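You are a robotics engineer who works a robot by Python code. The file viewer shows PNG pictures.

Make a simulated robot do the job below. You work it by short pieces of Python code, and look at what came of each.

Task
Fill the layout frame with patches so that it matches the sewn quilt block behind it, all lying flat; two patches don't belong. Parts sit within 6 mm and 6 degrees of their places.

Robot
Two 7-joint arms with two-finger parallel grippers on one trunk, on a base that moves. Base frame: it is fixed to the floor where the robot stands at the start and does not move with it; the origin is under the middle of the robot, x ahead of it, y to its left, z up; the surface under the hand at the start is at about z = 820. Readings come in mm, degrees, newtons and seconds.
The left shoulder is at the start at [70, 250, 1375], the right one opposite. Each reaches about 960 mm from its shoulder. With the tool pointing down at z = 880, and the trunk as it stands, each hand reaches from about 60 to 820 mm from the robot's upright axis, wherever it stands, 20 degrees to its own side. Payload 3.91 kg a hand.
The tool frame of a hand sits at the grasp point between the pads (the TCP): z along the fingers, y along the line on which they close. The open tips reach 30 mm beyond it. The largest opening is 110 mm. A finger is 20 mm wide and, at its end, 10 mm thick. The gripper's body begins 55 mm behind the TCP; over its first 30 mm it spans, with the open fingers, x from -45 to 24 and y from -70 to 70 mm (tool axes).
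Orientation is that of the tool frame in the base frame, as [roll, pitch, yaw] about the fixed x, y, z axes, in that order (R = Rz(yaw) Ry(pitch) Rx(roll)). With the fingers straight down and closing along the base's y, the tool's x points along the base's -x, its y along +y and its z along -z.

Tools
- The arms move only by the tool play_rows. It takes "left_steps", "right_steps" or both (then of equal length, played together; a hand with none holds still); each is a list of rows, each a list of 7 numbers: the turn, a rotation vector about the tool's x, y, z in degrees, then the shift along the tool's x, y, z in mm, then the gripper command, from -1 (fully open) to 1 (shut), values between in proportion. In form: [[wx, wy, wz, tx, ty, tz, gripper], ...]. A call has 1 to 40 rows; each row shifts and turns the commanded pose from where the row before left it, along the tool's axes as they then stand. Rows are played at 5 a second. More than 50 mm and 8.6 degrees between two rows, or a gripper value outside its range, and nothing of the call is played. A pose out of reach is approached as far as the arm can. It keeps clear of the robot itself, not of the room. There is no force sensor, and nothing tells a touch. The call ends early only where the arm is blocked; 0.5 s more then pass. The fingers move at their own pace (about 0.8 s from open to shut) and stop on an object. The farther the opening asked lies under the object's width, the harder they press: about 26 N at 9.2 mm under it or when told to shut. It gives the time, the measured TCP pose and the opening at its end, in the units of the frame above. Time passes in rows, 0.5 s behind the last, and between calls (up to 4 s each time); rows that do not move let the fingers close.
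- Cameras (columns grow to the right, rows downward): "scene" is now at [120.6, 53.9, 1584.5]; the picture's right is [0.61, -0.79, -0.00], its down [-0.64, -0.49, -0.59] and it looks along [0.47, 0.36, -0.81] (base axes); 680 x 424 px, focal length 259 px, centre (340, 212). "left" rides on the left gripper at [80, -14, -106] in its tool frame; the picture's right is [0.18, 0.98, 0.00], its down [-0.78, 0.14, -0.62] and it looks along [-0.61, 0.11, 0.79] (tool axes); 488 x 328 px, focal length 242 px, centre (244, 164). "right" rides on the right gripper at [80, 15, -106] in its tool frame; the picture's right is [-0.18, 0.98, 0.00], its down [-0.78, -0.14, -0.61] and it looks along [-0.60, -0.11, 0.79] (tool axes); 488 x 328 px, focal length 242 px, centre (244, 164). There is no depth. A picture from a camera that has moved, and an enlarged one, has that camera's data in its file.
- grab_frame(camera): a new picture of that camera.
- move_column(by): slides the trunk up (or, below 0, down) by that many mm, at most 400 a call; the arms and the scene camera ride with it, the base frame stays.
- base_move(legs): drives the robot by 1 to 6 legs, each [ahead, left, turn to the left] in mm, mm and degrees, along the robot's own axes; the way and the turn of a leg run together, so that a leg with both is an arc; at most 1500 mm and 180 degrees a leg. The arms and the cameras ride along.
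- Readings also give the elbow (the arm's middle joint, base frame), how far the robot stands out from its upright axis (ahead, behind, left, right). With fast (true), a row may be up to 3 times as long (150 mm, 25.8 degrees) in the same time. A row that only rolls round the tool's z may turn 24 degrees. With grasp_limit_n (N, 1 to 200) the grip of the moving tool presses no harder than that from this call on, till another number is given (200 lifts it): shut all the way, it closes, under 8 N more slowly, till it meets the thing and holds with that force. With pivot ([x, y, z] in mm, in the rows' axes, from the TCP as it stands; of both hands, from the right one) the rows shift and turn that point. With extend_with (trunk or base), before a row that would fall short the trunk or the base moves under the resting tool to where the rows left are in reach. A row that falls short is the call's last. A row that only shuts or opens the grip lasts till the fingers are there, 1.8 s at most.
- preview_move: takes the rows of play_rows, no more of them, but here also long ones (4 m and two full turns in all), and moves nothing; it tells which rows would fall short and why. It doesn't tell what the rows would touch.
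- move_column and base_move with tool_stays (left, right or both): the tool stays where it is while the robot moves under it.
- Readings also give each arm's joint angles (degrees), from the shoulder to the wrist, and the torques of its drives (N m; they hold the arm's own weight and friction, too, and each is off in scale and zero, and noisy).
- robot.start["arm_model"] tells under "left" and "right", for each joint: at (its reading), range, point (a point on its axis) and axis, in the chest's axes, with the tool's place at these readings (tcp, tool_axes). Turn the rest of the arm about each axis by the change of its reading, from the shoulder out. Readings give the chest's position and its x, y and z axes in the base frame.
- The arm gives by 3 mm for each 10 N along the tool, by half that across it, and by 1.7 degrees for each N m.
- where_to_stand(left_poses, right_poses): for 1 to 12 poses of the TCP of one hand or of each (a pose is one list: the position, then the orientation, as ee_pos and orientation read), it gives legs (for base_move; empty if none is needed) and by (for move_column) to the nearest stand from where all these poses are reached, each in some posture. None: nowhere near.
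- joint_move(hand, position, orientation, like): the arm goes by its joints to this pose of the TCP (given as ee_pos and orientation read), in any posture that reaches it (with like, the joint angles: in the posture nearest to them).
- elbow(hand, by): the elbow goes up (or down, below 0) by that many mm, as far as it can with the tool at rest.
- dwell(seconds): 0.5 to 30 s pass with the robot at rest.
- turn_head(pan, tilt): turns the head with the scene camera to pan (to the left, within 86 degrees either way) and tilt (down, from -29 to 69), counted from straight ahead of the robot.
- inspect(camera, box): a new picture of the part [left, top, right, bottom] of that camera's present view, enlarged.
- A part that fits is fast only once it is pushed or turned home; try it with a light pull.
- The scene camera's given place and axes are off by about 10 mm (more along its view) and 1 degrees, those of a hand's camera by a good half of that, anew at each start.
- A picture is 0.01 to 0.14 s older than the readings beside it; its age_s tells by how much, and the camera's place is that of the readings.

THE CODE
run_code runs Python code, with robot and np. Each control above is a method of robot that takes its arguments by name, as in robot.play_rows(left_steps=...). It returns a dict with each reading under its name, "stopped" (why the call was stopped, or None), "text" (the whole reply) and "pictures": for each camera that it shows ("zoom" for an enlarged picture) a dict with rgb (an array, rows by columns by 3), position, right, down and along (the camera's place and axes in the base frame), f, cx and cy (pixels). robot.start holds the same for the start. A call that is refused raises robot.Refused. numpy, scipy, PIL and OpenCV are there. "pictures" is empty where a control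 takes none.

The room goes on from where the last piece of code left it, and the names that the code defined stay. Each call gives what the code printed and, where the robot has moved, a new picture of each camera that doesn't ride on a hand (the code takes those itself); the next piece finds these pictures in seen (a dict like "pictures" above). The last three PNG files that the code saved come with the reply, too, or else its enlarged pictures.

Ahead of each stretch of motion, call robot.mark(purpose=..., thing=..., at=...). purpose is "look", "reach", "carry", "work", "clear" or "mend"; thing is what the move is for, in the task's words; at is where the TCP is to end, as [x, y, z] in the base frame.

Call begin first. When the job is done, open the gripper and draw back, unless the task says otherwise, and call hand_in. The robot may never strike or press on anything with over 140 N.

Request:
begin()

```text
The code runs in /workdir/runs/start0.
time_s: 0.0
left_ee_pos: [423.0, 549.8, 1070.2]
left_orientation: [179.9, -0.1, -180.0]
left_grip_width: 109.8
left_joint angles: [-10.7, 64.7, 13.5, 110.7, 66.9, -99.9, 13.2]
left_joint torques: [7.67, 20.45, 10.11, 2.52, 0.26, 0.06, 0.49]
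left_elbow: [57.2, 612.6, 1205.0]
right_ee_pos: [575.2, 67.5, 1160.4]
right_orientation: [180.0, 0.1, -180.0]
right_grip_width: 110.1
right_joint angles: [63.0, 1.7, -57.8, 85.9, 57.4, -115.4, 68.8]
right_joint torques: [25.19, -5.75, 14.47, 4.55, 0.4, -0.4, 0.22]
right_elbow: [432.1, -245.6, 1204.4]
trunk travel left (down, up): [-810.0, 130.0]
robot x, y, heading: [1.6, -0.3, 0.1]
stands out: [626.0, 290.0, 694.0, 319.0]
chest position: [4.5, 3.4, 1374.3]
chest axes: [[1.0, 0.0, -0.0032], [0.0, 1.0, -0.0021], [0.0032, 0.0021, 1.0]]
head pan, tilt: [37.7, 53.4]
at 0 s; pictures: scene
```

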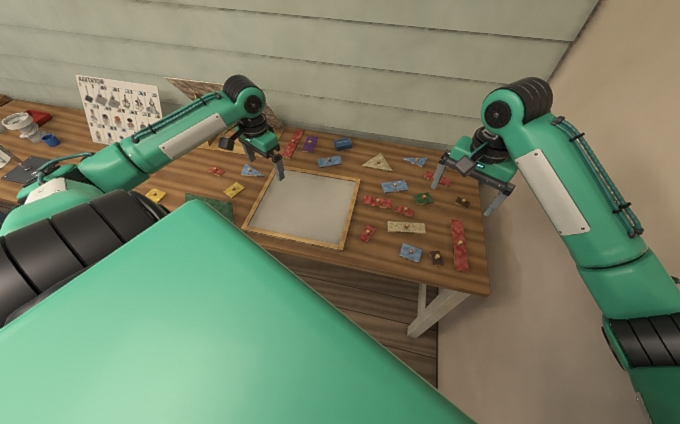

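```python
from PIL import Image
import json
print(robot.start.keys())
print(robot.start['text'] if 'text' in robot.start else '')
print(robot.start['arm_model'])
def save(p,name,scale=1):
    im=Image.fromarray(p['rgb'])
    if scale!=1: im=im.resize((int(im.width*scale),int(im.height*scale)),Image.LANCZOS)
    im.save(name)
def cam(p): return {k:(np.round(v,4).tolist() if k!='rgb' else v.shape) for k,v in p.items() if k in('rgb','position','right','down','along','f','cx','cy')}
r=robot.inspect(camera='scene',box=[140,70,500,300]); print(r['text']); z=r['pictures']['zoom']; print(cam(z)); save(z,'z0.png',1)
r=robot.grab_frame(camera='left'); l=r['pictures']['left']; save(l,'l0.png',2); print(cam(l))
r=robot.grab_frame(camera='right'); l=r['pictures']['right']; save(l,'r0.png',2); print(cam(l))
```

```text
dict_keys(['stopped', 'text', 'time_s', 'left_ee_pos', 'left_orientation', 'left_grip_width', 'left_joint angles', 'left_joint torques', 'left_elbow', 'right_ee_pos', 'right_orientation', 'right_grip_width', 'right_joint angles', 'right_joint torques', 'right_elbow', 'trunk travel left (down, up)', 'robot x, y, heading', 'stands out', 'chest position', 'chest axes', 'head pan, tilt', 'pictures', 'arm_model'])
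time_s: 0.0
left_ee_pos: [423.0, 549.8, 1070.2]
left_orientation: [179.9, -0.1, -180.0]
left_grip_width: 109.8
left_joint angles: [-10.7, 64.7, 13.5, 110.7, 66.9, -99.9, 13.2]
left_joint torques: [7.67, 20.45, 10.11, 2.52, 0.26, 0.06, 0.49]
left_elbow: [57.2, 612.6, 1205.0]
right_ee_pos: [575.2, 67.5, 1160.4]
right_orientation: [180.0, 0.1, -180.0]
right_grip_width: 110.1
right_joint angles: [63.0, 1.7, -57.8, 85.9, 57.4, -115.4, 68.8]
right_joint torques: [25.19, -5.75, 14.47, 4.55, 0.4, -0.4, 0.22]
right_elbow: [432.1, -245.6, 1204.4]
trunk travel left (down, up): [-810.0, 130.0]
robot x, y, heading: [1.6, -0.3, 0.1]
stands out: [626.0, 290.0, 694.0, 319.0]
chest position: [4.5, 3.4, 1374.3]
chest axes: [[1.0, 0.0, -0.0032], [0.0, 1.0, -0.0021], [0.0032, 0.0021, 1.0]]
head pan, tilt: [37.7, 53.4]
{'left': {'at': [-10.69, 64.67, 13.46, 110.7, 66.85, -99.92, 13.25], 'range': [[-66.0, 170.0], [-23.0, 147.0], [-147.0, 147.0], [2.0, 144.0], [-164.0, 164.0], [-115.0, 115.0], [-172.0, 172.0]], 'point': [[65.6, 171.5, 0.9], [65.6, 247.1, 1.1], [56.2, 355.7, -49.2], [54.3, 611.0, -165.8], [173.3, 601.8, -152.6], [414.3, 544.7, -108.4], [414.6, 545.0, -163.4]], 'axis': [[0.0, -1.0, -0.0021], [0.9832, 0.0004, -0.1824], [0.078, -0.9048, 0.4187], [0.0685, -0.4142, -0.9076], [-0.958, 0.2267, -0.1758], [-0.2292, -0.9734, -0.0063], [-0.0049, -0.0053, 1.0]], 'slides': [False, False, False, False, False, False, False], 'tcp': [415.2, 545.7, -298.4], 'tool_axes': [[-1.0, 0.0001, -0.0049], [0.0001, 1.0, 0.0053], [0.0049, 0.0053, -1.0]]}, 'right': {'at': [63.03, 1.68, -57.76, 85.94, 57.37, -115.41, 68.75], 'range': [[-66.0, 170.0], [-23.0, 147.0], [-147.0, 147.0], [2.0, 144.0], [-164.0, 164.0], [-115.0, 115.0], [-172.0, 172.0]], 'point': [[65.6, -177.3, 0.2], [65.6, -252.9, 0.0], [172.7, -256.3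, -54.1], [427.8, -247.3, -170.9], [483.7, -149.6, -129.2], [565.4, 61.8, -20.0], [565.7, 62.0, -75.0]], 'axis': [[0.0, -1.0, -0.0021], [-0.4507, 0.0019, -0.8927], [0.8923, -0.0283, -0.4506], [0.3673, -0.5348, 0.761], [0.325, 0.8404, 0.4338], [0.932, -0.3624, 0.004], [0.0056, 0.0034, -1.0]], 'slides': [False, False, False, False, False, False, False], 'tcp': [566.5, 62.5, -210.0], 'tool_axes': [[-1.0, 0.0001, -0.0056], [0.0001, 1.0, 0.0034], [0.0056, 0.0034, -1.0]]}}
1.84 times; it has an f, cx and cy of its own
{'position': [120.6, 53.9, 1584.5], 'right': [0.6114, -0.7914, -0.0003], 'down': [-0.6374, -0.4922, -0.5928], 'along': [0.469, 0.3626, -0.8054], 'f': 476.7, 'cx': 376.9, 'cy': 261.8, 'rgb': (424, 680, 3)}
{'position': [342.7, 535.0, 1176.5], 'right': [-0.1779, 0.984, 0.0031], 'down': [0.7772, 0.1386, 0.6138], 'along': [0.6035, 0.1116, -0.7895], 'f': 241.6, 'cx': 244.0, 'cy': 164.0, 'rgb': (328, 488, 3)}
{'position': [495.3, 82.1, 1266.2], 'right': [0.1784, 0.984, 0.0004], 'down': [0.7761, -0.141, 0.6147], 'along': [0.6049, -0.1093, -0.7887], 'f': 241.6, 'cx': 244.0, 'cy': 164.0, 'rgb': (328, 488, 3)}
at 0 s; pictures: z0.png, l0.png, r0.png
```

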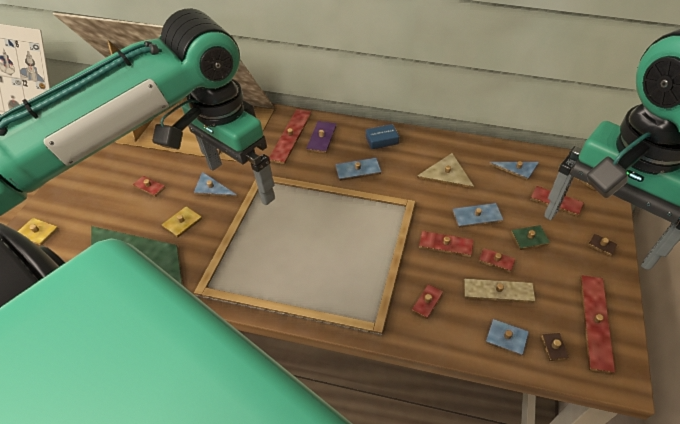

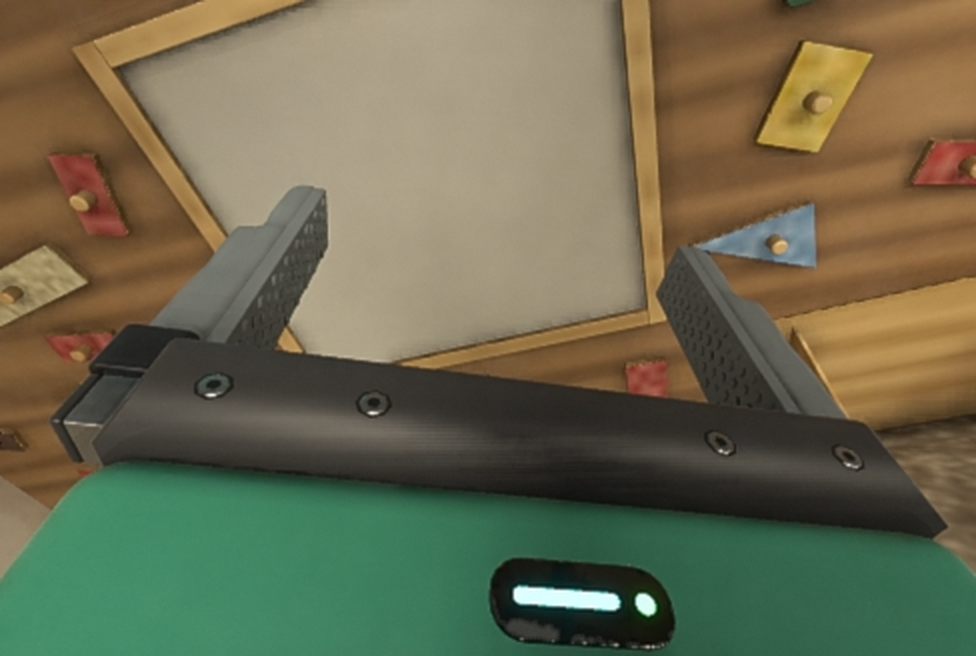

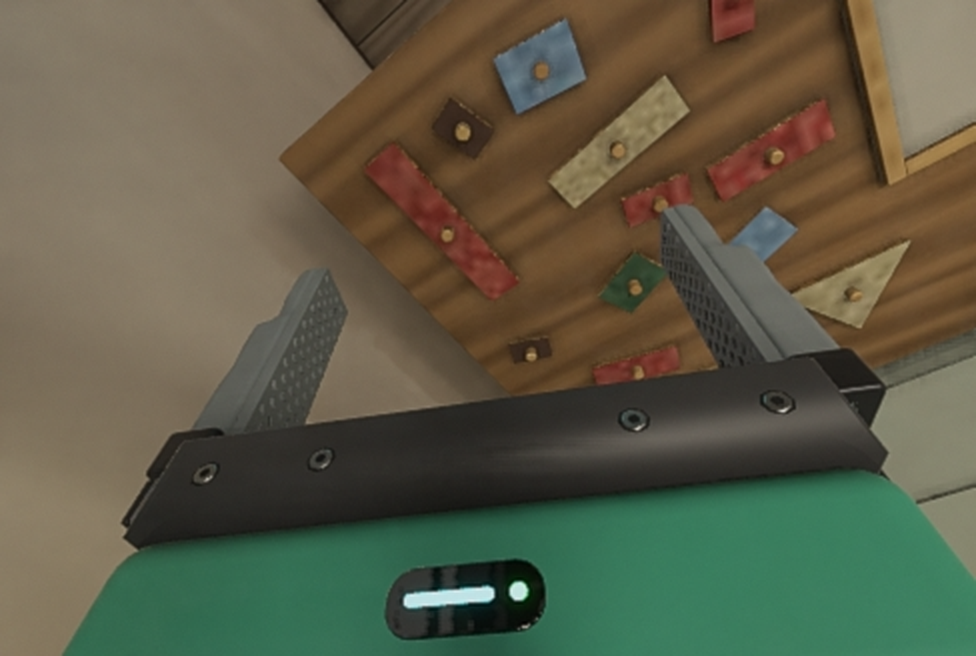

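```python
import cv2
def ray(p,u,v):
    d=np.array(p['along'])+np.array(p['right'])*(u-p['cx'])/p['f']+np.array(p['down'])*(v-p['cy'])/p['f']
    return np.array(p['position'],float),d
def bp(p,u,v,z=820):
    o,d=ray(p,u,v); return o+d*(z-o[2])/d[2]
def proj(p,P):
    P=np.asarray(P,float); d=P-np.array(p['position'])
    zz=d@np.array(p['along'])
    return np.stack([p['cx']+p['f']*(d@np.array(p['right']))/zz, p['cy']+p['f']*(d@np.array(p['down']))/zz],-1)
def ortho(p,c,ang,w,h,z=820,s=1.0):
    # top view: image up = direction ang (deg), c centre
    a=np.radians(ang); up=np.array([np.cos(a),np.sin(a),0]); rt=np.array([np.sin(a),-np.cos(a),0])
    W,H=int(w*s),int(h*s)
    uu,vv=np.meshgrid((np.arange(W)-W/2)/s,(np.arange(H)-H/2)/s)
    P=np.array([c[0],c[1],z])+uu[...,None]*rt-vv[...,None]*up
    q=proj(p,P).astype(np.float32)
    return cv2.remap(p['rgb'],q[...,0]-0.5,q[...,1]-0.5,cv2.INTER_CUBIC)
S0=robot.start['pictures']['scene']
for n,(u,v) in dict(fl=(197,293),fr=(382,332),br=(414,202),bl=(254,178),tfr=(653,415)).items(): print(n,bp(z,u,v))
Image.fromarray(ortho(S0,(500,500),0,1600,1600,s=0.7)).save('o0.png')
r=robot.inspect(camera='scene',box=[150,60,320,166]); save(r['pictures']['zoom'],'z1.png',1.5)
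r=robot.inspect(camera='scene',box=[0,60,240,230]); save(r['pictures']['zoom'],'z2.png',1.5)
```

```text
fl [298.61650115 623.63839336 820.        ]
fr [447.46366741 295.10285761 820.        ]
br [744.43009164 433.24575403 820.        ]
bl [582.30327443 766.11017593 820.        ]
tfr [ 595.12630089 -141.00966036  820.        ]
at 0 s; pictures: o0.png, z1.png, z2.png
```

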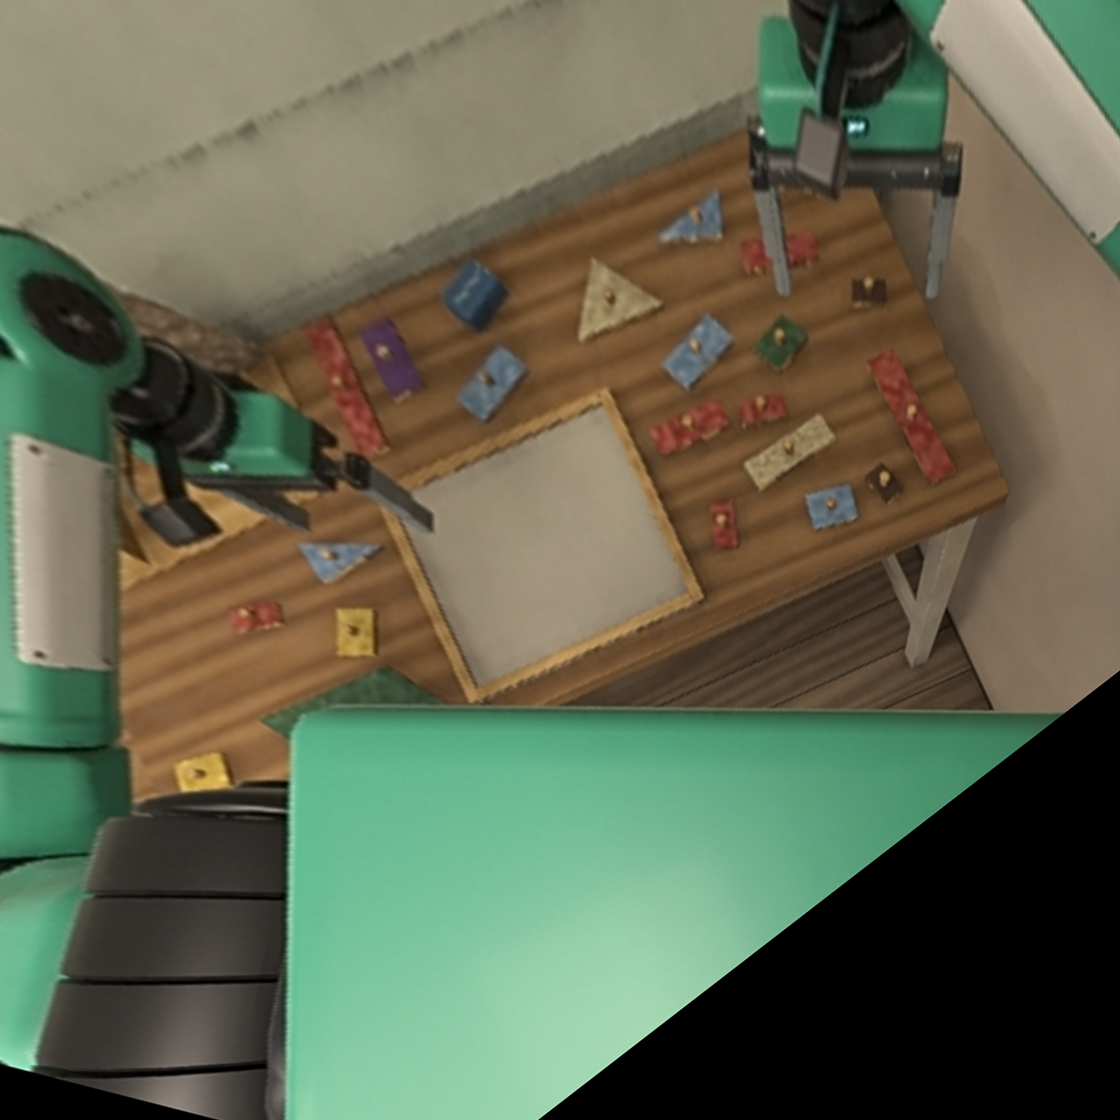

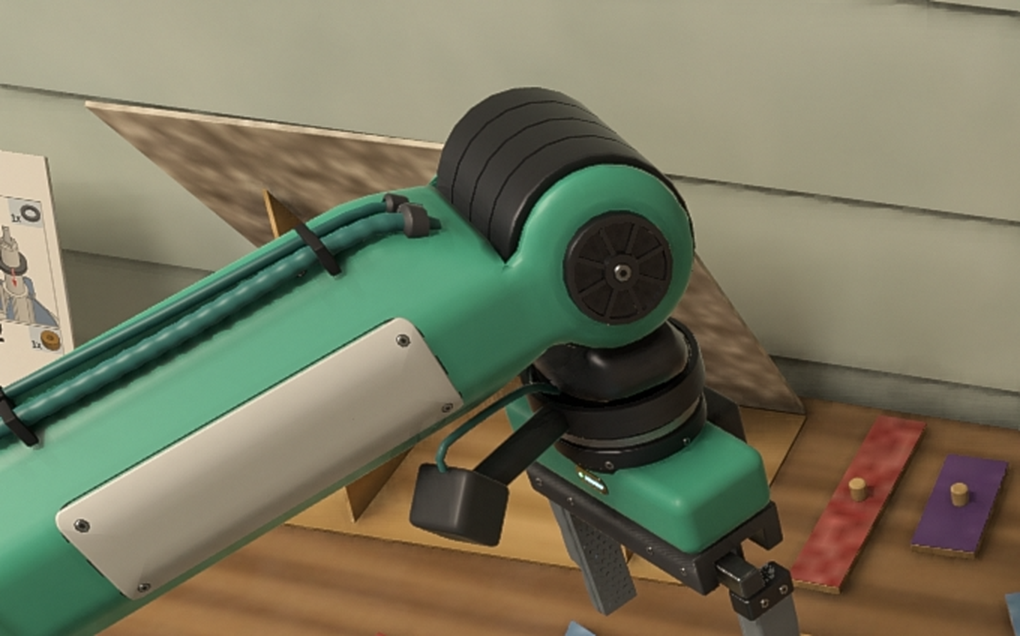

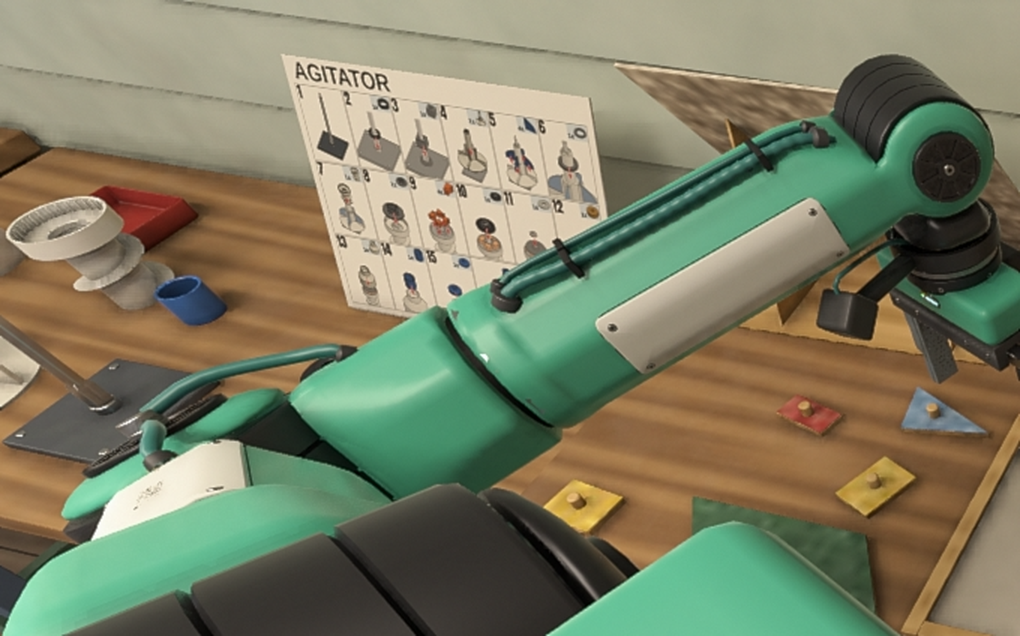

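```python
TH=24.4
def toT(P,th=None):
    a=np.radians(TH if th is None else th); P=np.asarray(P,float)
    R=np.array([[np.cos(a),np.sin(a),0],[-np.sin(a),np.cos(a),0],[0,0,1]])
    return P@R.T
def toB(P,th=None): return toT(P,-(TH if th is None else th))
def z1(u,v): return 150+u/6.0,60+v/6.0
for n,q in dict(br=(805,413),base_fl=(285,524),base_f=(670,582),strut_foot=(355,520)).items(): print(n,toT(bp(S0,*z1(*q))).round())
o,d=ray(S0,*z1(85,102))
for zz in range(950,1250,25): print(zz,toT(bp(S0,*z1(85,102),z=zz)).round(), toT(bp(S0,*z1(695,255),z=zz)).round())
for n,(u,v) in dict(fl=(197,293),fr=(382,332),br=(414,202),bl=(254,178),tfr=(653,415),back=(560,145),back2=(300,108)).items(): print(n,toT(bp(z,u,v)).round())
print(toT([423,549.8,1070]),toT([575,67.5,1160]))
Image.fromarray(ortho(S0,toB([750,350,0])[:2],TH,1700,900,s=0.9)).save('o0.png')
r=robot.inspect(camera='scene',box=[300,230,560,424]); save(r['pictures']['zoom'],'z1.png',1.5)
r=robot.inspect(camera='left',box=[340,100,488,260]); save(r['pictures']['zoom'],'z2.png',1.5)
```

```text
br [1101.  504.  820.]
base_fl [884. 836. 820.]
base_f [891. 529. 820.]
strut_foot [900. 787. 820.]
950 [1194. 1145.  950.] [1097.  565.  950.]
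975 [1152. 1099.  975.] [1059.  542.  975.]
1000 [1110. 1054. 1000.] [1021.  520. 1000.]
1025 [1069. 1009. 1025.] [ 983.  498. 1025.]
1050 [1027.  964. 1050.] [ 945.  476. 1050.]
1075 [ 985.  919. 1075.] [ 907.  453. 1075.]
1100 [ 943.  874. 1100.] [ 869.  431. 1100.]
1125 [ 901.  829. 1125.] [ 831.  409. 1125.]
1150 [ 859.  784. 1150.] [ 793.  386. 1150.]
1175 [ 818.  738. 1175.] [ 755.  364. 1175.]
1200 [ 776.  693. 1200.] [ 717.  342. 1200.]
1225 [ 734.  648. 1225.] [ 679.  320. 1225.]
fl [530. 445. 820.]
fr [529.  84. 820.]
br [857.  87. 820.]
bl [847. 457. 820.]
tfr [ 484. -374.  820.]
back [1125. -223.  820.]
back2 [1119.  439.  820.]
[ 612.34400404  325.9507029  1070.        ] [ 551.52765398 -176.06390004 1160.        ]
at 0 s; pictures: o0.png, z1.png, z2.png
```

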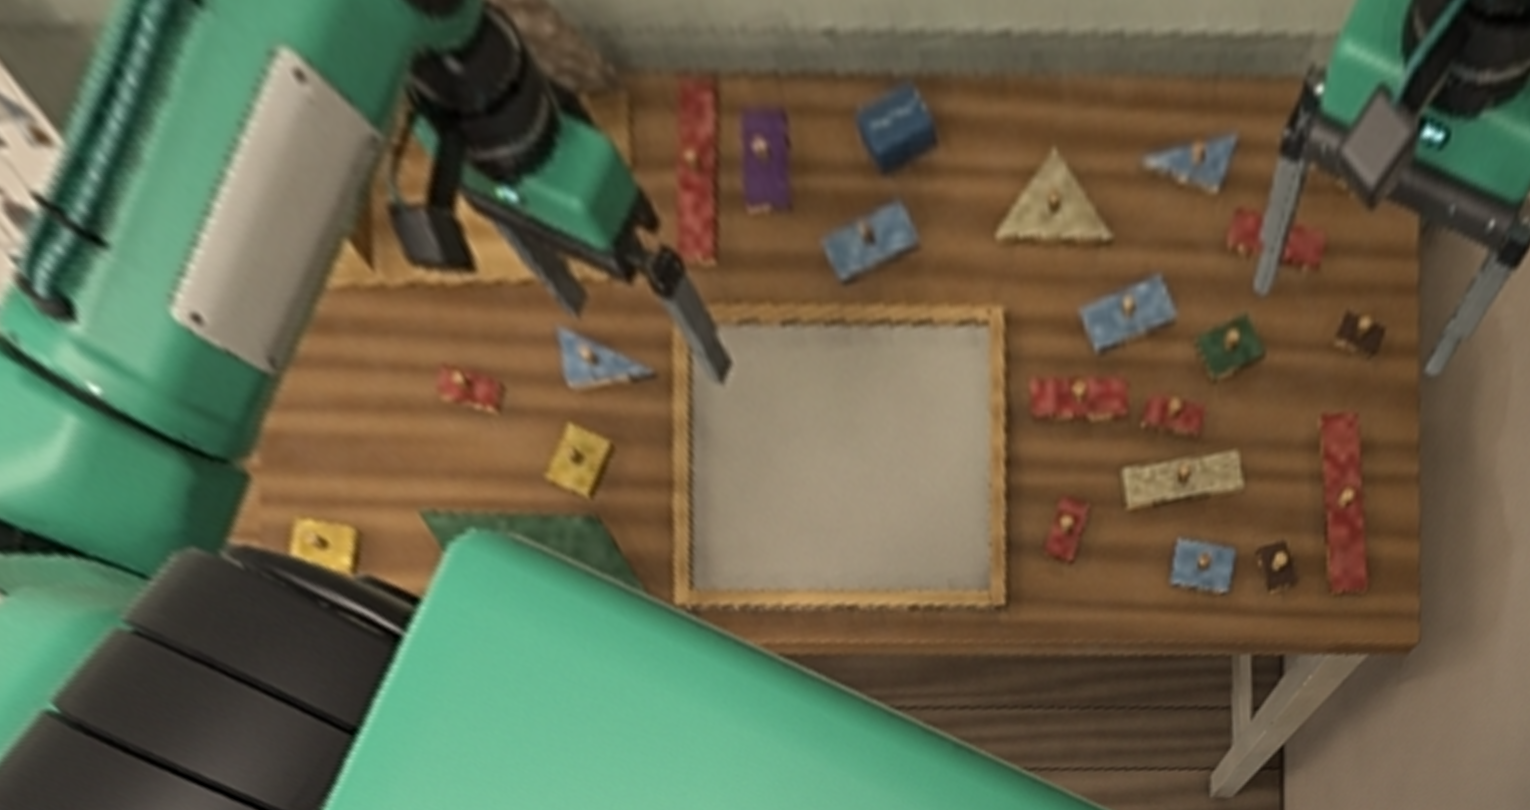

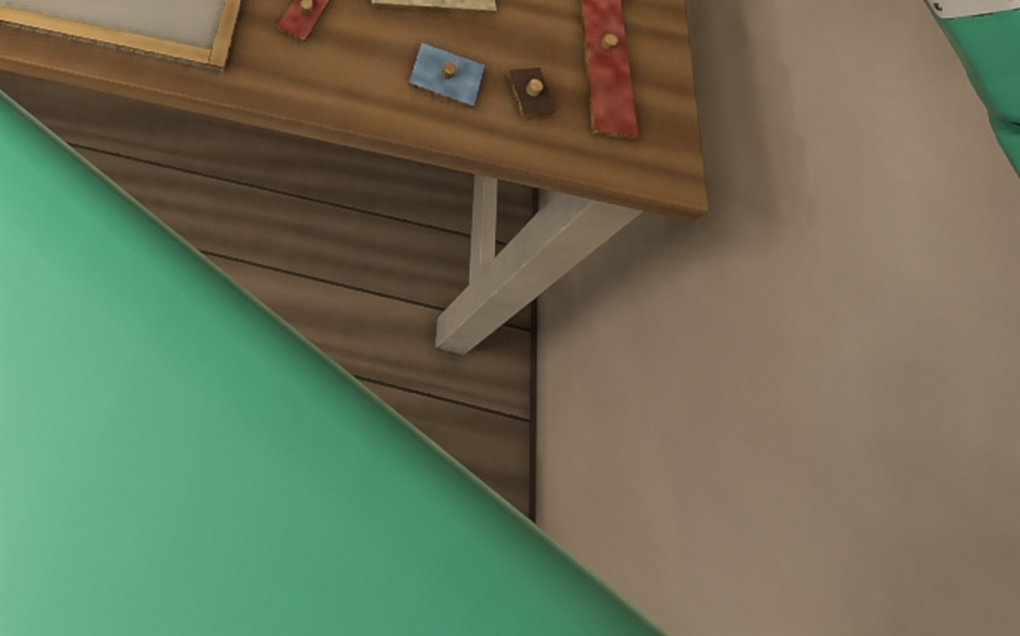

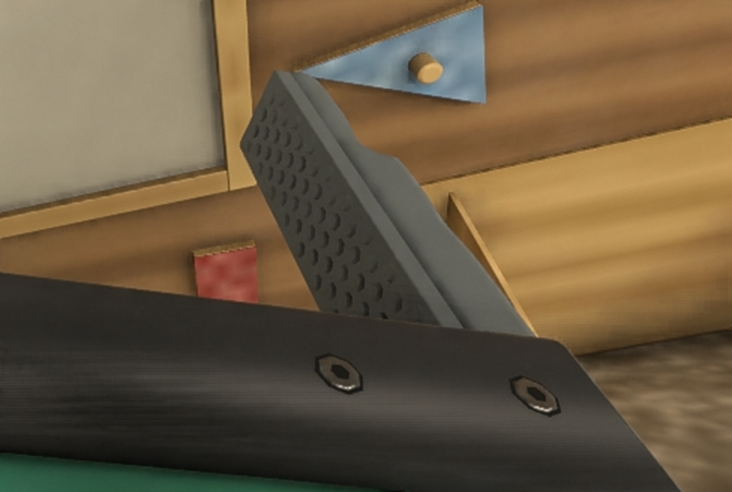

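```python
from scipy.spatial.transform import Rotation as Rot
from scipy.optimize import least_squares
AM=robot.start['arm_model']
def fk_chest(h,q,allpts=False):
    m=AM[h]; R=np.eye(3); t=np.zeros(3); pts=[]
    for i in range(7):
        a=np.array(m['axis'][i]); a/=np.linalg.norm(a); p=np.array(m['point'][i])
        pts.append(R@p+t)
        Ri=Rot.from_rotvec(a*np.radians(q[i]-m['at'][i])).as_matrix()
        t=R@(p-Ri@p)+t; R=R@Ri
    P=R@np.array(m['tcp'])+t; Rt=R@np.array(m['tool_axes']).T
    return (P,Rt,np.array(pts)) if allpts else (P,Rt)
for h in('left','right'):
    P,R,pts=fk_chest(h,AM[h]['at'],True); print(h,np.linalg.norm(pts[3]-pts[1]),np.linalg.norm(pts[5]-pts[3]),np.linalg.norm(P-pts[5]))
for n,q in dict(plate=(25,170),plate2=(48,160),rodtop=(0,135),poster_bl=(82,132),poster_br=(140,143),cup=(48,140)).items(): print(n,toT(bp(S0,*q)).round())
def dn(yawT): return [180,0,180+TH+yawT]
L=[list(toB(p))+dn(0) for p in ([1020,430,855],[1030,350,855],[590,810,855],[560,420,855])]
Rr=[list(toB(p))+dn(0) for p in ([1020,-130,855],[830,-315,855],[640,-290,855],[560,420,855],[830,420,855])]
r=robot.where_to_stand(left_poses=L,right_poses=Rr); print(r['text'])
for X in (1000,1100,1200):
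    r=robot.where_to_stand(right_poses=[list(toB([X,100,855]))+dn(0)]); print(X,r['text'])
```

```text
left 400.50781515471084 370.52725945603515 190.0047630981918
right 400.53340684642023 370.46913501667046 190.00447363154373
plate [ 590. 1458.  820.]
plate2 [ 662. 1418.  820.]
rodtop [ 750. 1789.  820.]
poster_bl [ 858. 1431.  820.]
poster_br [ 851. 1108.  820.]
cup [ 772. 1537.  820.]
legs: [[300.0, 450.0, 0.0], [0.0, 0.0, 15.0]]
by: 0.0
1000 legs: [[375.0, 300.0, 0.0], [0.0, 0.0, 15.0]]
by: -100.0
1100 legs: [[375.0, 375.0, 0.0], [0.0, 0.0, 15.0]]
by: -200.0
1200 legs: [[375.0, 300.0, 0.0], [0.0, 0.0, 60.0]]
by: -100.0
at 0 s; pictures: scene
```

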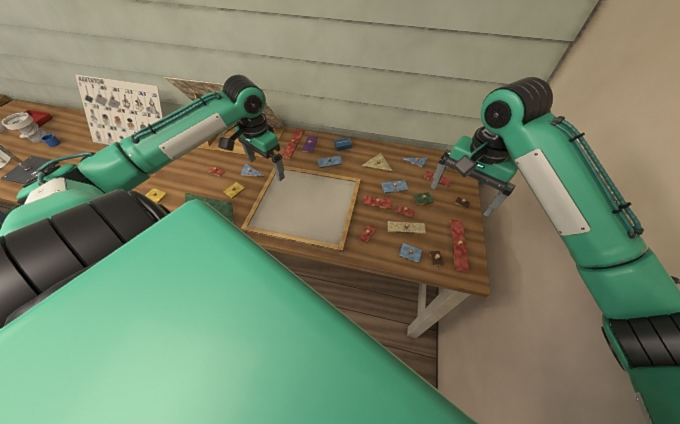

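```python
import pickle
SIZE={'scene':(680,424),'left':(488,328),'right':(488,328)}
def hires(camname,k=3,rows=None):
    """mosaic of enlarged pictures at k times"""
    W,H=SIZE[camname]; base=robot.grab_frame(camera=camname); p=base['pictures'][camname]
    out=cv2.resize(p['rgb'],(W*k,H*k),interpolation=cv2.INTER_CUBIC)
    w=int(np.ceil(W/k))+2; h=int(np.ceil(H/k))+2
    for j in (range(k) if rows is None else rows):
        for i in range(k):
            x0=int(round(i*(W-w)/(k-1))); y0=int(round(j*(H-h)/(k-1)))
            zz=robot.inspect(camera=camname,box=[x0,y0,x0+w,y0+h])['pictures']['zoom']
            s=zz['f']/p['f']
            # continuous coords: U=k*u ; uz=(u-cx)*s+cxz
            a=s/k; bx=zz['cx']-p['cx']*s; by=zz['cy']-p['cy']*s
            M=np.array([[a,0,a*0.5+bx-0.5],[0,a,a*0.5+by-0.5]])
            wimg=cv2.warpAffine(zz['rgb'],M,(W*k,H*k),flags=cv2.INTER_CUBIC|cv2.WARP_INVERSE_MAP,borderMode=cv2.BORDER_REPLICATE)
            out[y0*k:(y0+h)*k,x0*k:(x0+w)*k]=wimg[y0*k:(y0+h)*k,x0*k:(x0+w)*k]
    q={kk:np.array(p[kk],float) for kk in('position','right','down','along')}
    q.update(rgb=out,f=p['f']*k,cx=p['cx']*k,cy=p['cy']*k,cam=camname,k=k)
    q['state']={kk:v for kk,v in base.items() if kk not in('pictures','text')}
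    return q
PICS={}
PICS['s0']=hires('scene',4); PICS['l0']=hires('left',3,[0,1]); PICS['r0']=hires('right',3,[0,1])
print(PICS['l0']['state'])
tgt=toB([265,220,0])[:2]-np.array([1.6,-0.3]); th=np.radians(TH-0.1)
c,s=np.cos(th/2),np.sin(th/2); leg=np.array([[c,s],[-s,c]])@tgt*(th/2)/s
print(tgt,leg)
robot.mark(purpose='reach',thing='layout frame (stand in front of it)',at=[float(v) for v in toB([265+423,220+550,1070])])
r=robot.base_move(legs=[[float(leg[0]),float(leg[1]),TH-0.1]]); print(r['text'])
robot.mark(purpose='look',thing='layout frame and patches',at=r['left_ee_pos'])
r=robot.turn_head(pan=0,tilt=55); print(r['text'])
```

```text
{'stopped': None, 'taken': ''}
[148.84819555 310.12307928] [212.37424985 273.89612854]
time_s: 2.8
left_ee_pos: [307.1, 978.6, 1071.2]
left_orientation: [-180.0, -0.1, -155.9]
left_grip_width: 109.8
left_joint angles: [-10.6, 64.7, 13.4, 110.7, 66.9, -100.0, 13.3]
left_joint torques: [7.25, 20.81, 10.2, 2.52, 0.16, 0.03, 0.52]
left_elbow: [-49.4, 884.9, 1205.8]
right_ee_pos: [644.1, 598.8, 1160.5]
right_orientation: [-179.9, -0.2, -155.8]
right_grip_width: 110.1
right_joint angles: [63.0, 1.7, -57.8, 86.0, 57.4, -115.5, 68.8]
right_joint torques: [25.42, -4.32, 14.65, 4.79, 0.45, -0.39, 0.22]
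right_elbow: [642.2, 258.5, 1205.6]
trunk travel left (down, up): [-810.0, 130.0]
robot x, y, heading: [148.8, 302.4, 24.3]
stands out: [625.0, 290.0, 694.0, 319.0]
chest position: [150.6, 308.9, 1373.6]
chest axes: [[0.9124, 0.4092, -0.0031], [-0.4092, 0.9124, -0.0022], [0.002, 0.0033, 1.0]]
head pan, tilt: [37.7, 53.4]
time_s: 4.3
left_ee_pos: [307.3, 978.6, 1071.0]
left_orientation: [-180.0, -0.1, -155.9]
left_grip_width: 109.8
left_joint angles: [-10.6, 64.7, 13.4, 110.6, 66.9, -99.9, 13.2]
left_joint torques: [7.48, 20.76, 10.25, 2.34, 0.19, 0.07, 0.48]
left_elbow: [-49.4, 884.9, 1205.8]
right_ee_pos: [644.3, 598.7, 1160.3]
right_orientation: [-179.9, -0.2, -155.9]
right_grip_width: 110.1
right_joint angles: [63.0, 1.7, -57.8, 85.9, 57.4, -115.5, 68.8]
right_joint torques: [25.31, -5.71, 15.03, 4.47, 0.33, -0.38, 0.22]
right_elbow: [642.2, 258.5, 1205.6]
trunk travel left (down, up): [-810.0, 130.0]
robot x, y, heading: [148.8, 302.3, 24.2]
stands out: [626.0, 290.0, 694.0, 319.0]
chest position: [150.7, 308.6, 1373.6]
chest axes: [[0.9125, 0.409, -0.0032], [-0.409, 0.9125, -0.0021], [0.0021, 0.0032, 1.0]]
head pan, tilt: [0.0, 54.9]
at 4 s; pictures: scene, 042_zoom.png, 043_zoom.png, 044_zoom.png
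```

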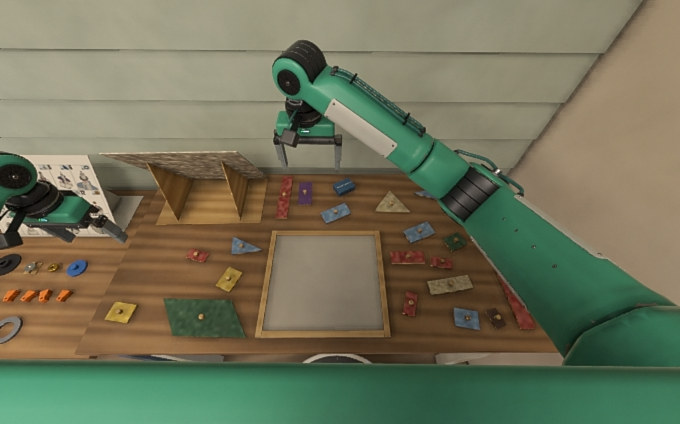

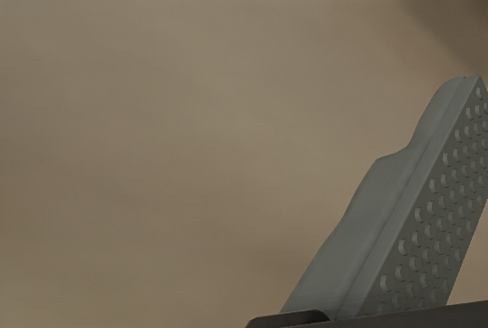

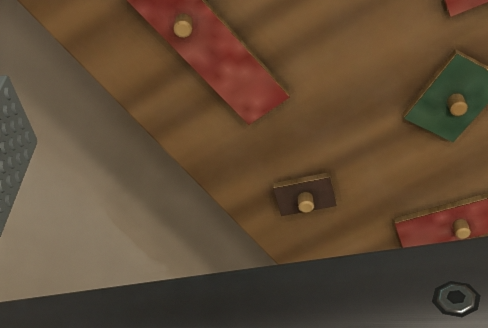

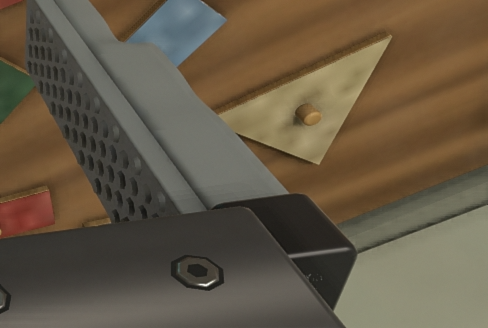

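```python
STATE=r
PICS['s1']=hires('scene',5); PICS['l1']=hires('left',3,[0,1]); PICS['r1']=hires('right',3,[0,1])
for k in('s0','l0','r0'): PICS[k]['state']={kk:v for kk,v in robot.start.items() if kk not in('pictures','text','arm_model')}
for k in('s1','l1','r1'): PICS[k]['state']={kk:v for kk,v in r.items() if kk not in('pictures','text')}
print(cam(PICS['s1']))
Image.fromarray(ortho(PICS['s1'],toB([800,280,0])[:2],TH,1400,750,z=825,s=1.3)).save('o1.png')
Image.fromarray(ortho(PICS['s0'],toB([800,280,0])[:2],TH,1400,750,z=825,s=1.3)).save('o0.png')
Image.fromarray(PICS['s1']['rgb'][600:1300,400:1600]).save('e.png')
```

```text
{'position': [270.8, 362.2, 1582.4], 'right': [0.4097, -0.9122, 0.0021], 'down': [-0.7476, -0.3371, -0.5722], 'along': [0.5227, 0.2329, -0.8201], 'rgb': (2120, 3400, 3), 'f': 1293.0, 'cx': 1700.0, 'cy': 1060.0}
at 4 s; pictures: o1.png, o0.png, e.png
```

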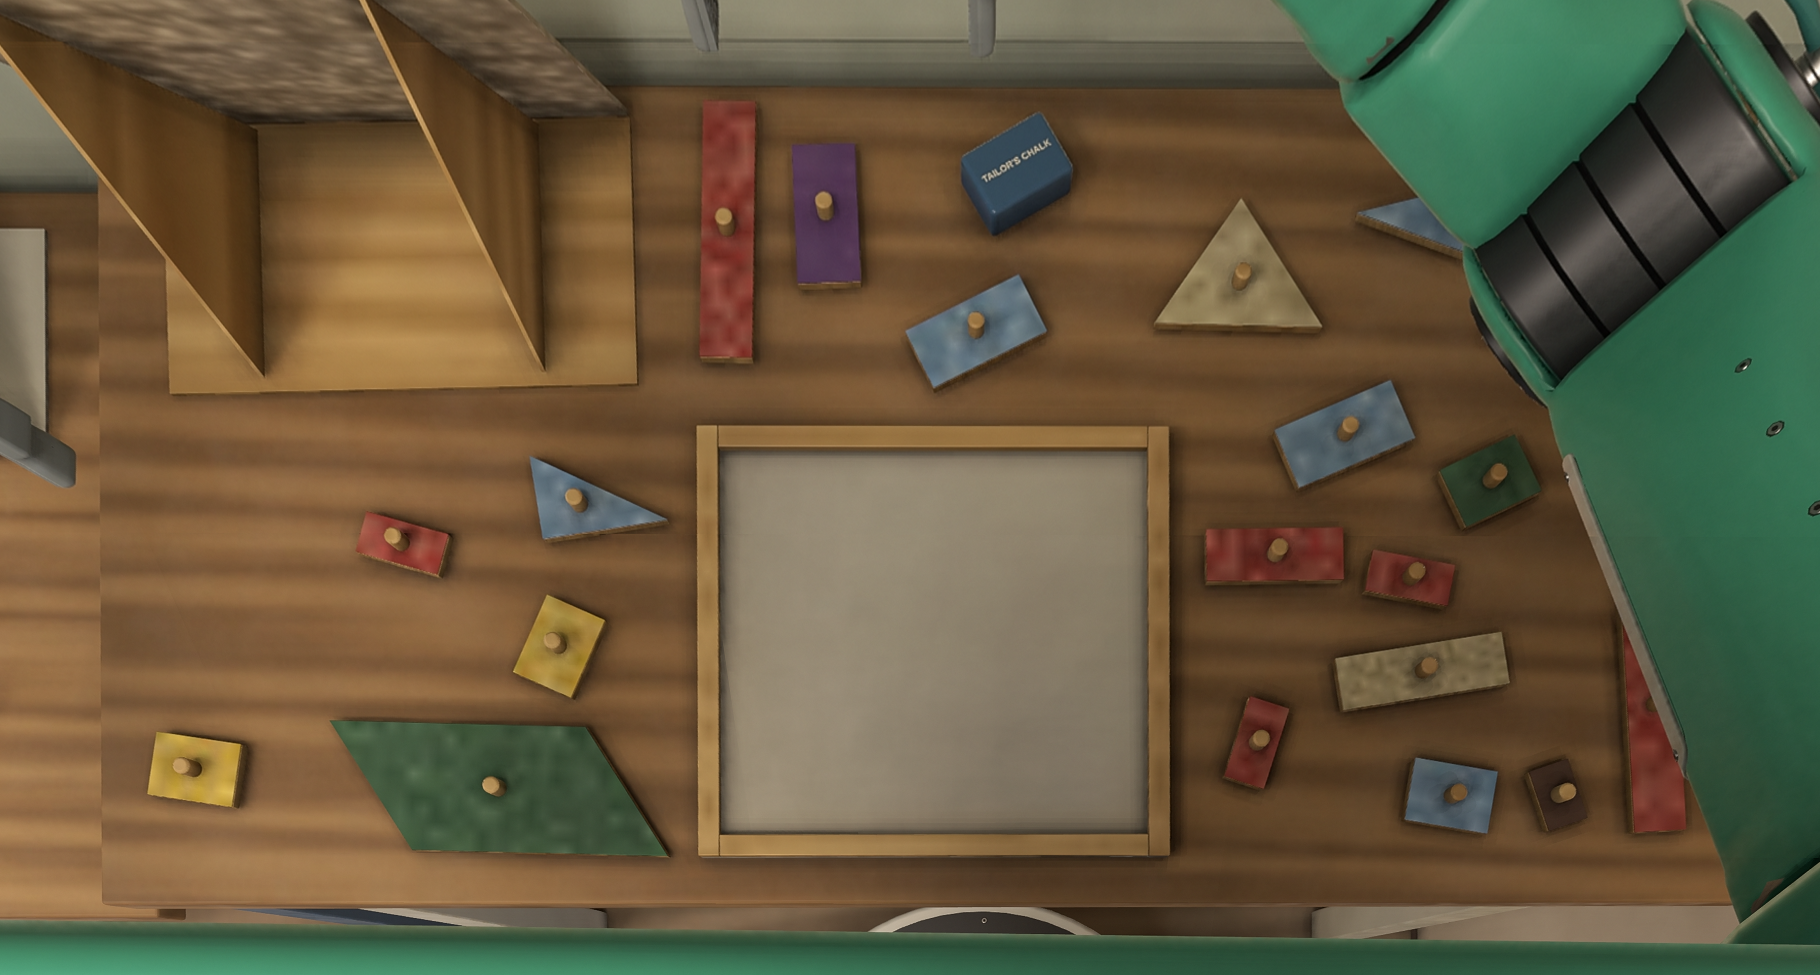

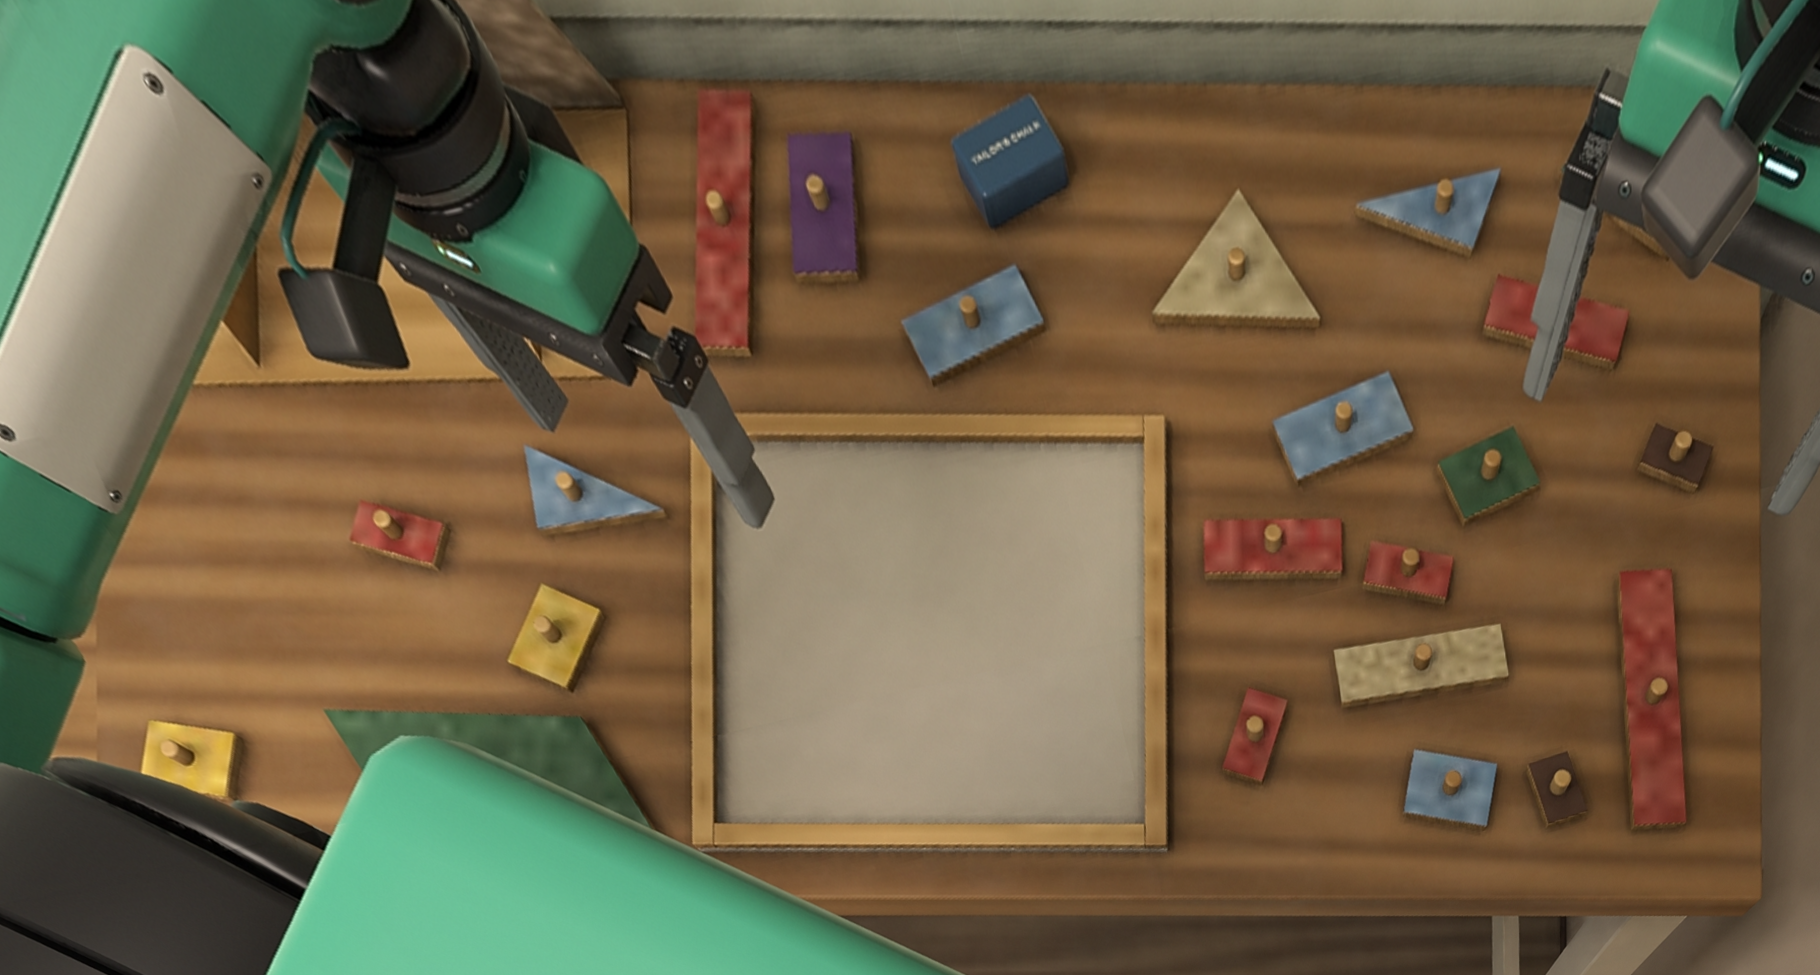

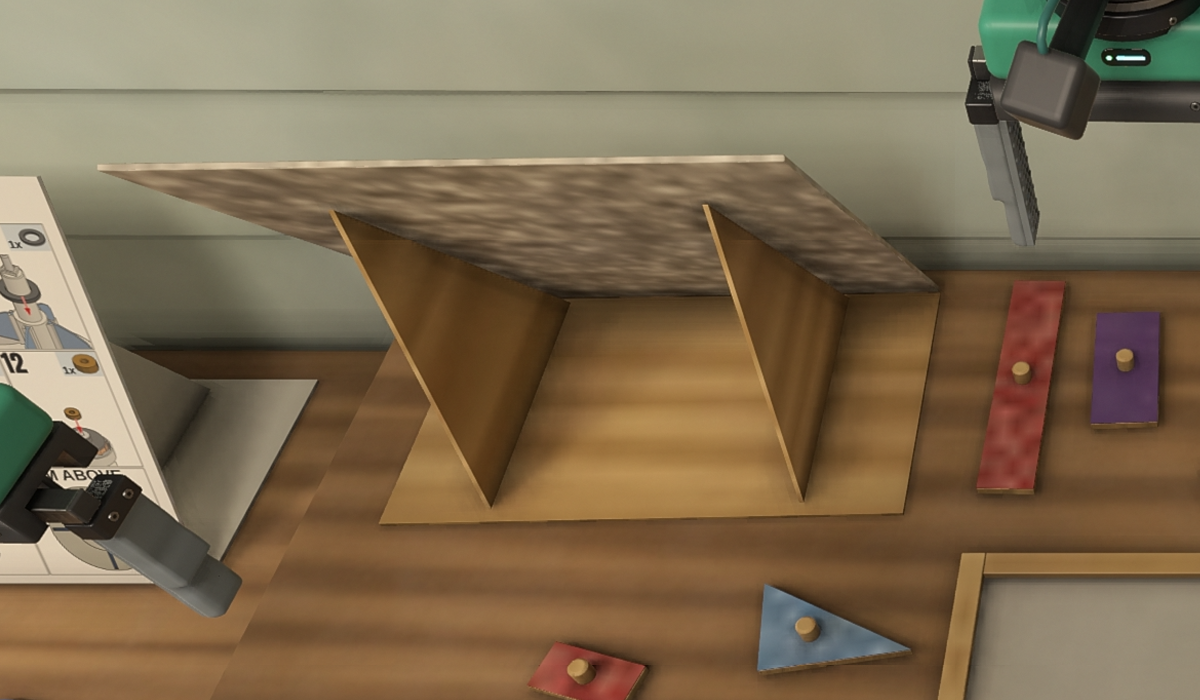

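```python
def tri(obs):
    A=np.zeros((3,3)); b=np.zeros(3)
    for p,u,v in obs:
        o,d=ray(p,u,v); d=d/np.linalg.norm(d); M=np.eye(3)-np.outer(d,d); A+=M; b+=M@o
    return np.linalg.solve(A,b)
s0,s1=PICS['s0'],PICS['s1']
print('TL',toT(tri([(s0,4*(150+85/6),4*(60+102/6)),(s1,498,768)])))
for zz in (1080,1100,1120,1140): print(zz,toT(bp(s1,498,768,zz)).round(),toT(bp(s1,1185,758,zz)).round())
for q in [(1338,893),(1303,1113),(781,1124)]: print(toT(bp(s1,*q,z=822)).round())
# wall as seen from both places, on trial planes
def wallview(p,X):
    Y,Z=np.meshgrid(np.linspace(-100,-400,150),np.linspace(1500,750,750))
    P=toB(np.stack([np.full_like(Y,X),Y,Z],-1)); q=proj(p,P).astype(np.float32)
    return cv2.remap(p['rgb'],q[...,0]-.5,q[...,1]-.5,cv2.INTER_LINEAR)
def wallview(p,X):
    Y,Z=np.meshgrid(np.linspace(500,380,120),np.linspace(1500,750,750))
    P=toB(np.stack([np.full_like(Y,X),Y,Z],-1)); q=proj(p,P).astype(np.float32)
    return cv2.remap(p['rgb'],q[...,0]-.5,q[...,1]-.5,cv2.INTER_LINEAR)
Image.fromarray(np.hstack([np.hstack([wallview(s0,X),wallview(s1,X),np.zeros((750,10,3),np.uint8)]) for X in(1110,1140,1170,1200,1230)])).save('w.png')
save(PICS['l1'],'l1.png'); save(PICS['r1'],'r1.png')
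```

```text
TL [ 894.2089664   822.29363905 1129.16832064]
1080 [ 948.  889. 1080.] [ 956.  506. 1080.]
1100 [ 926.  862. 1100.] [ 933.  495. 1100.]
1120 [ 904.  836. 1120.] [ 911.  483. 1120.]
1140 [ 882.  809. 1140.] [ 889.  472. 1140.]
[1088.  499.  822.]
[882. 491. 822.]
[874. 851. 822.]
at 4 s; pictures: w.png, l1.png, r1.png
```

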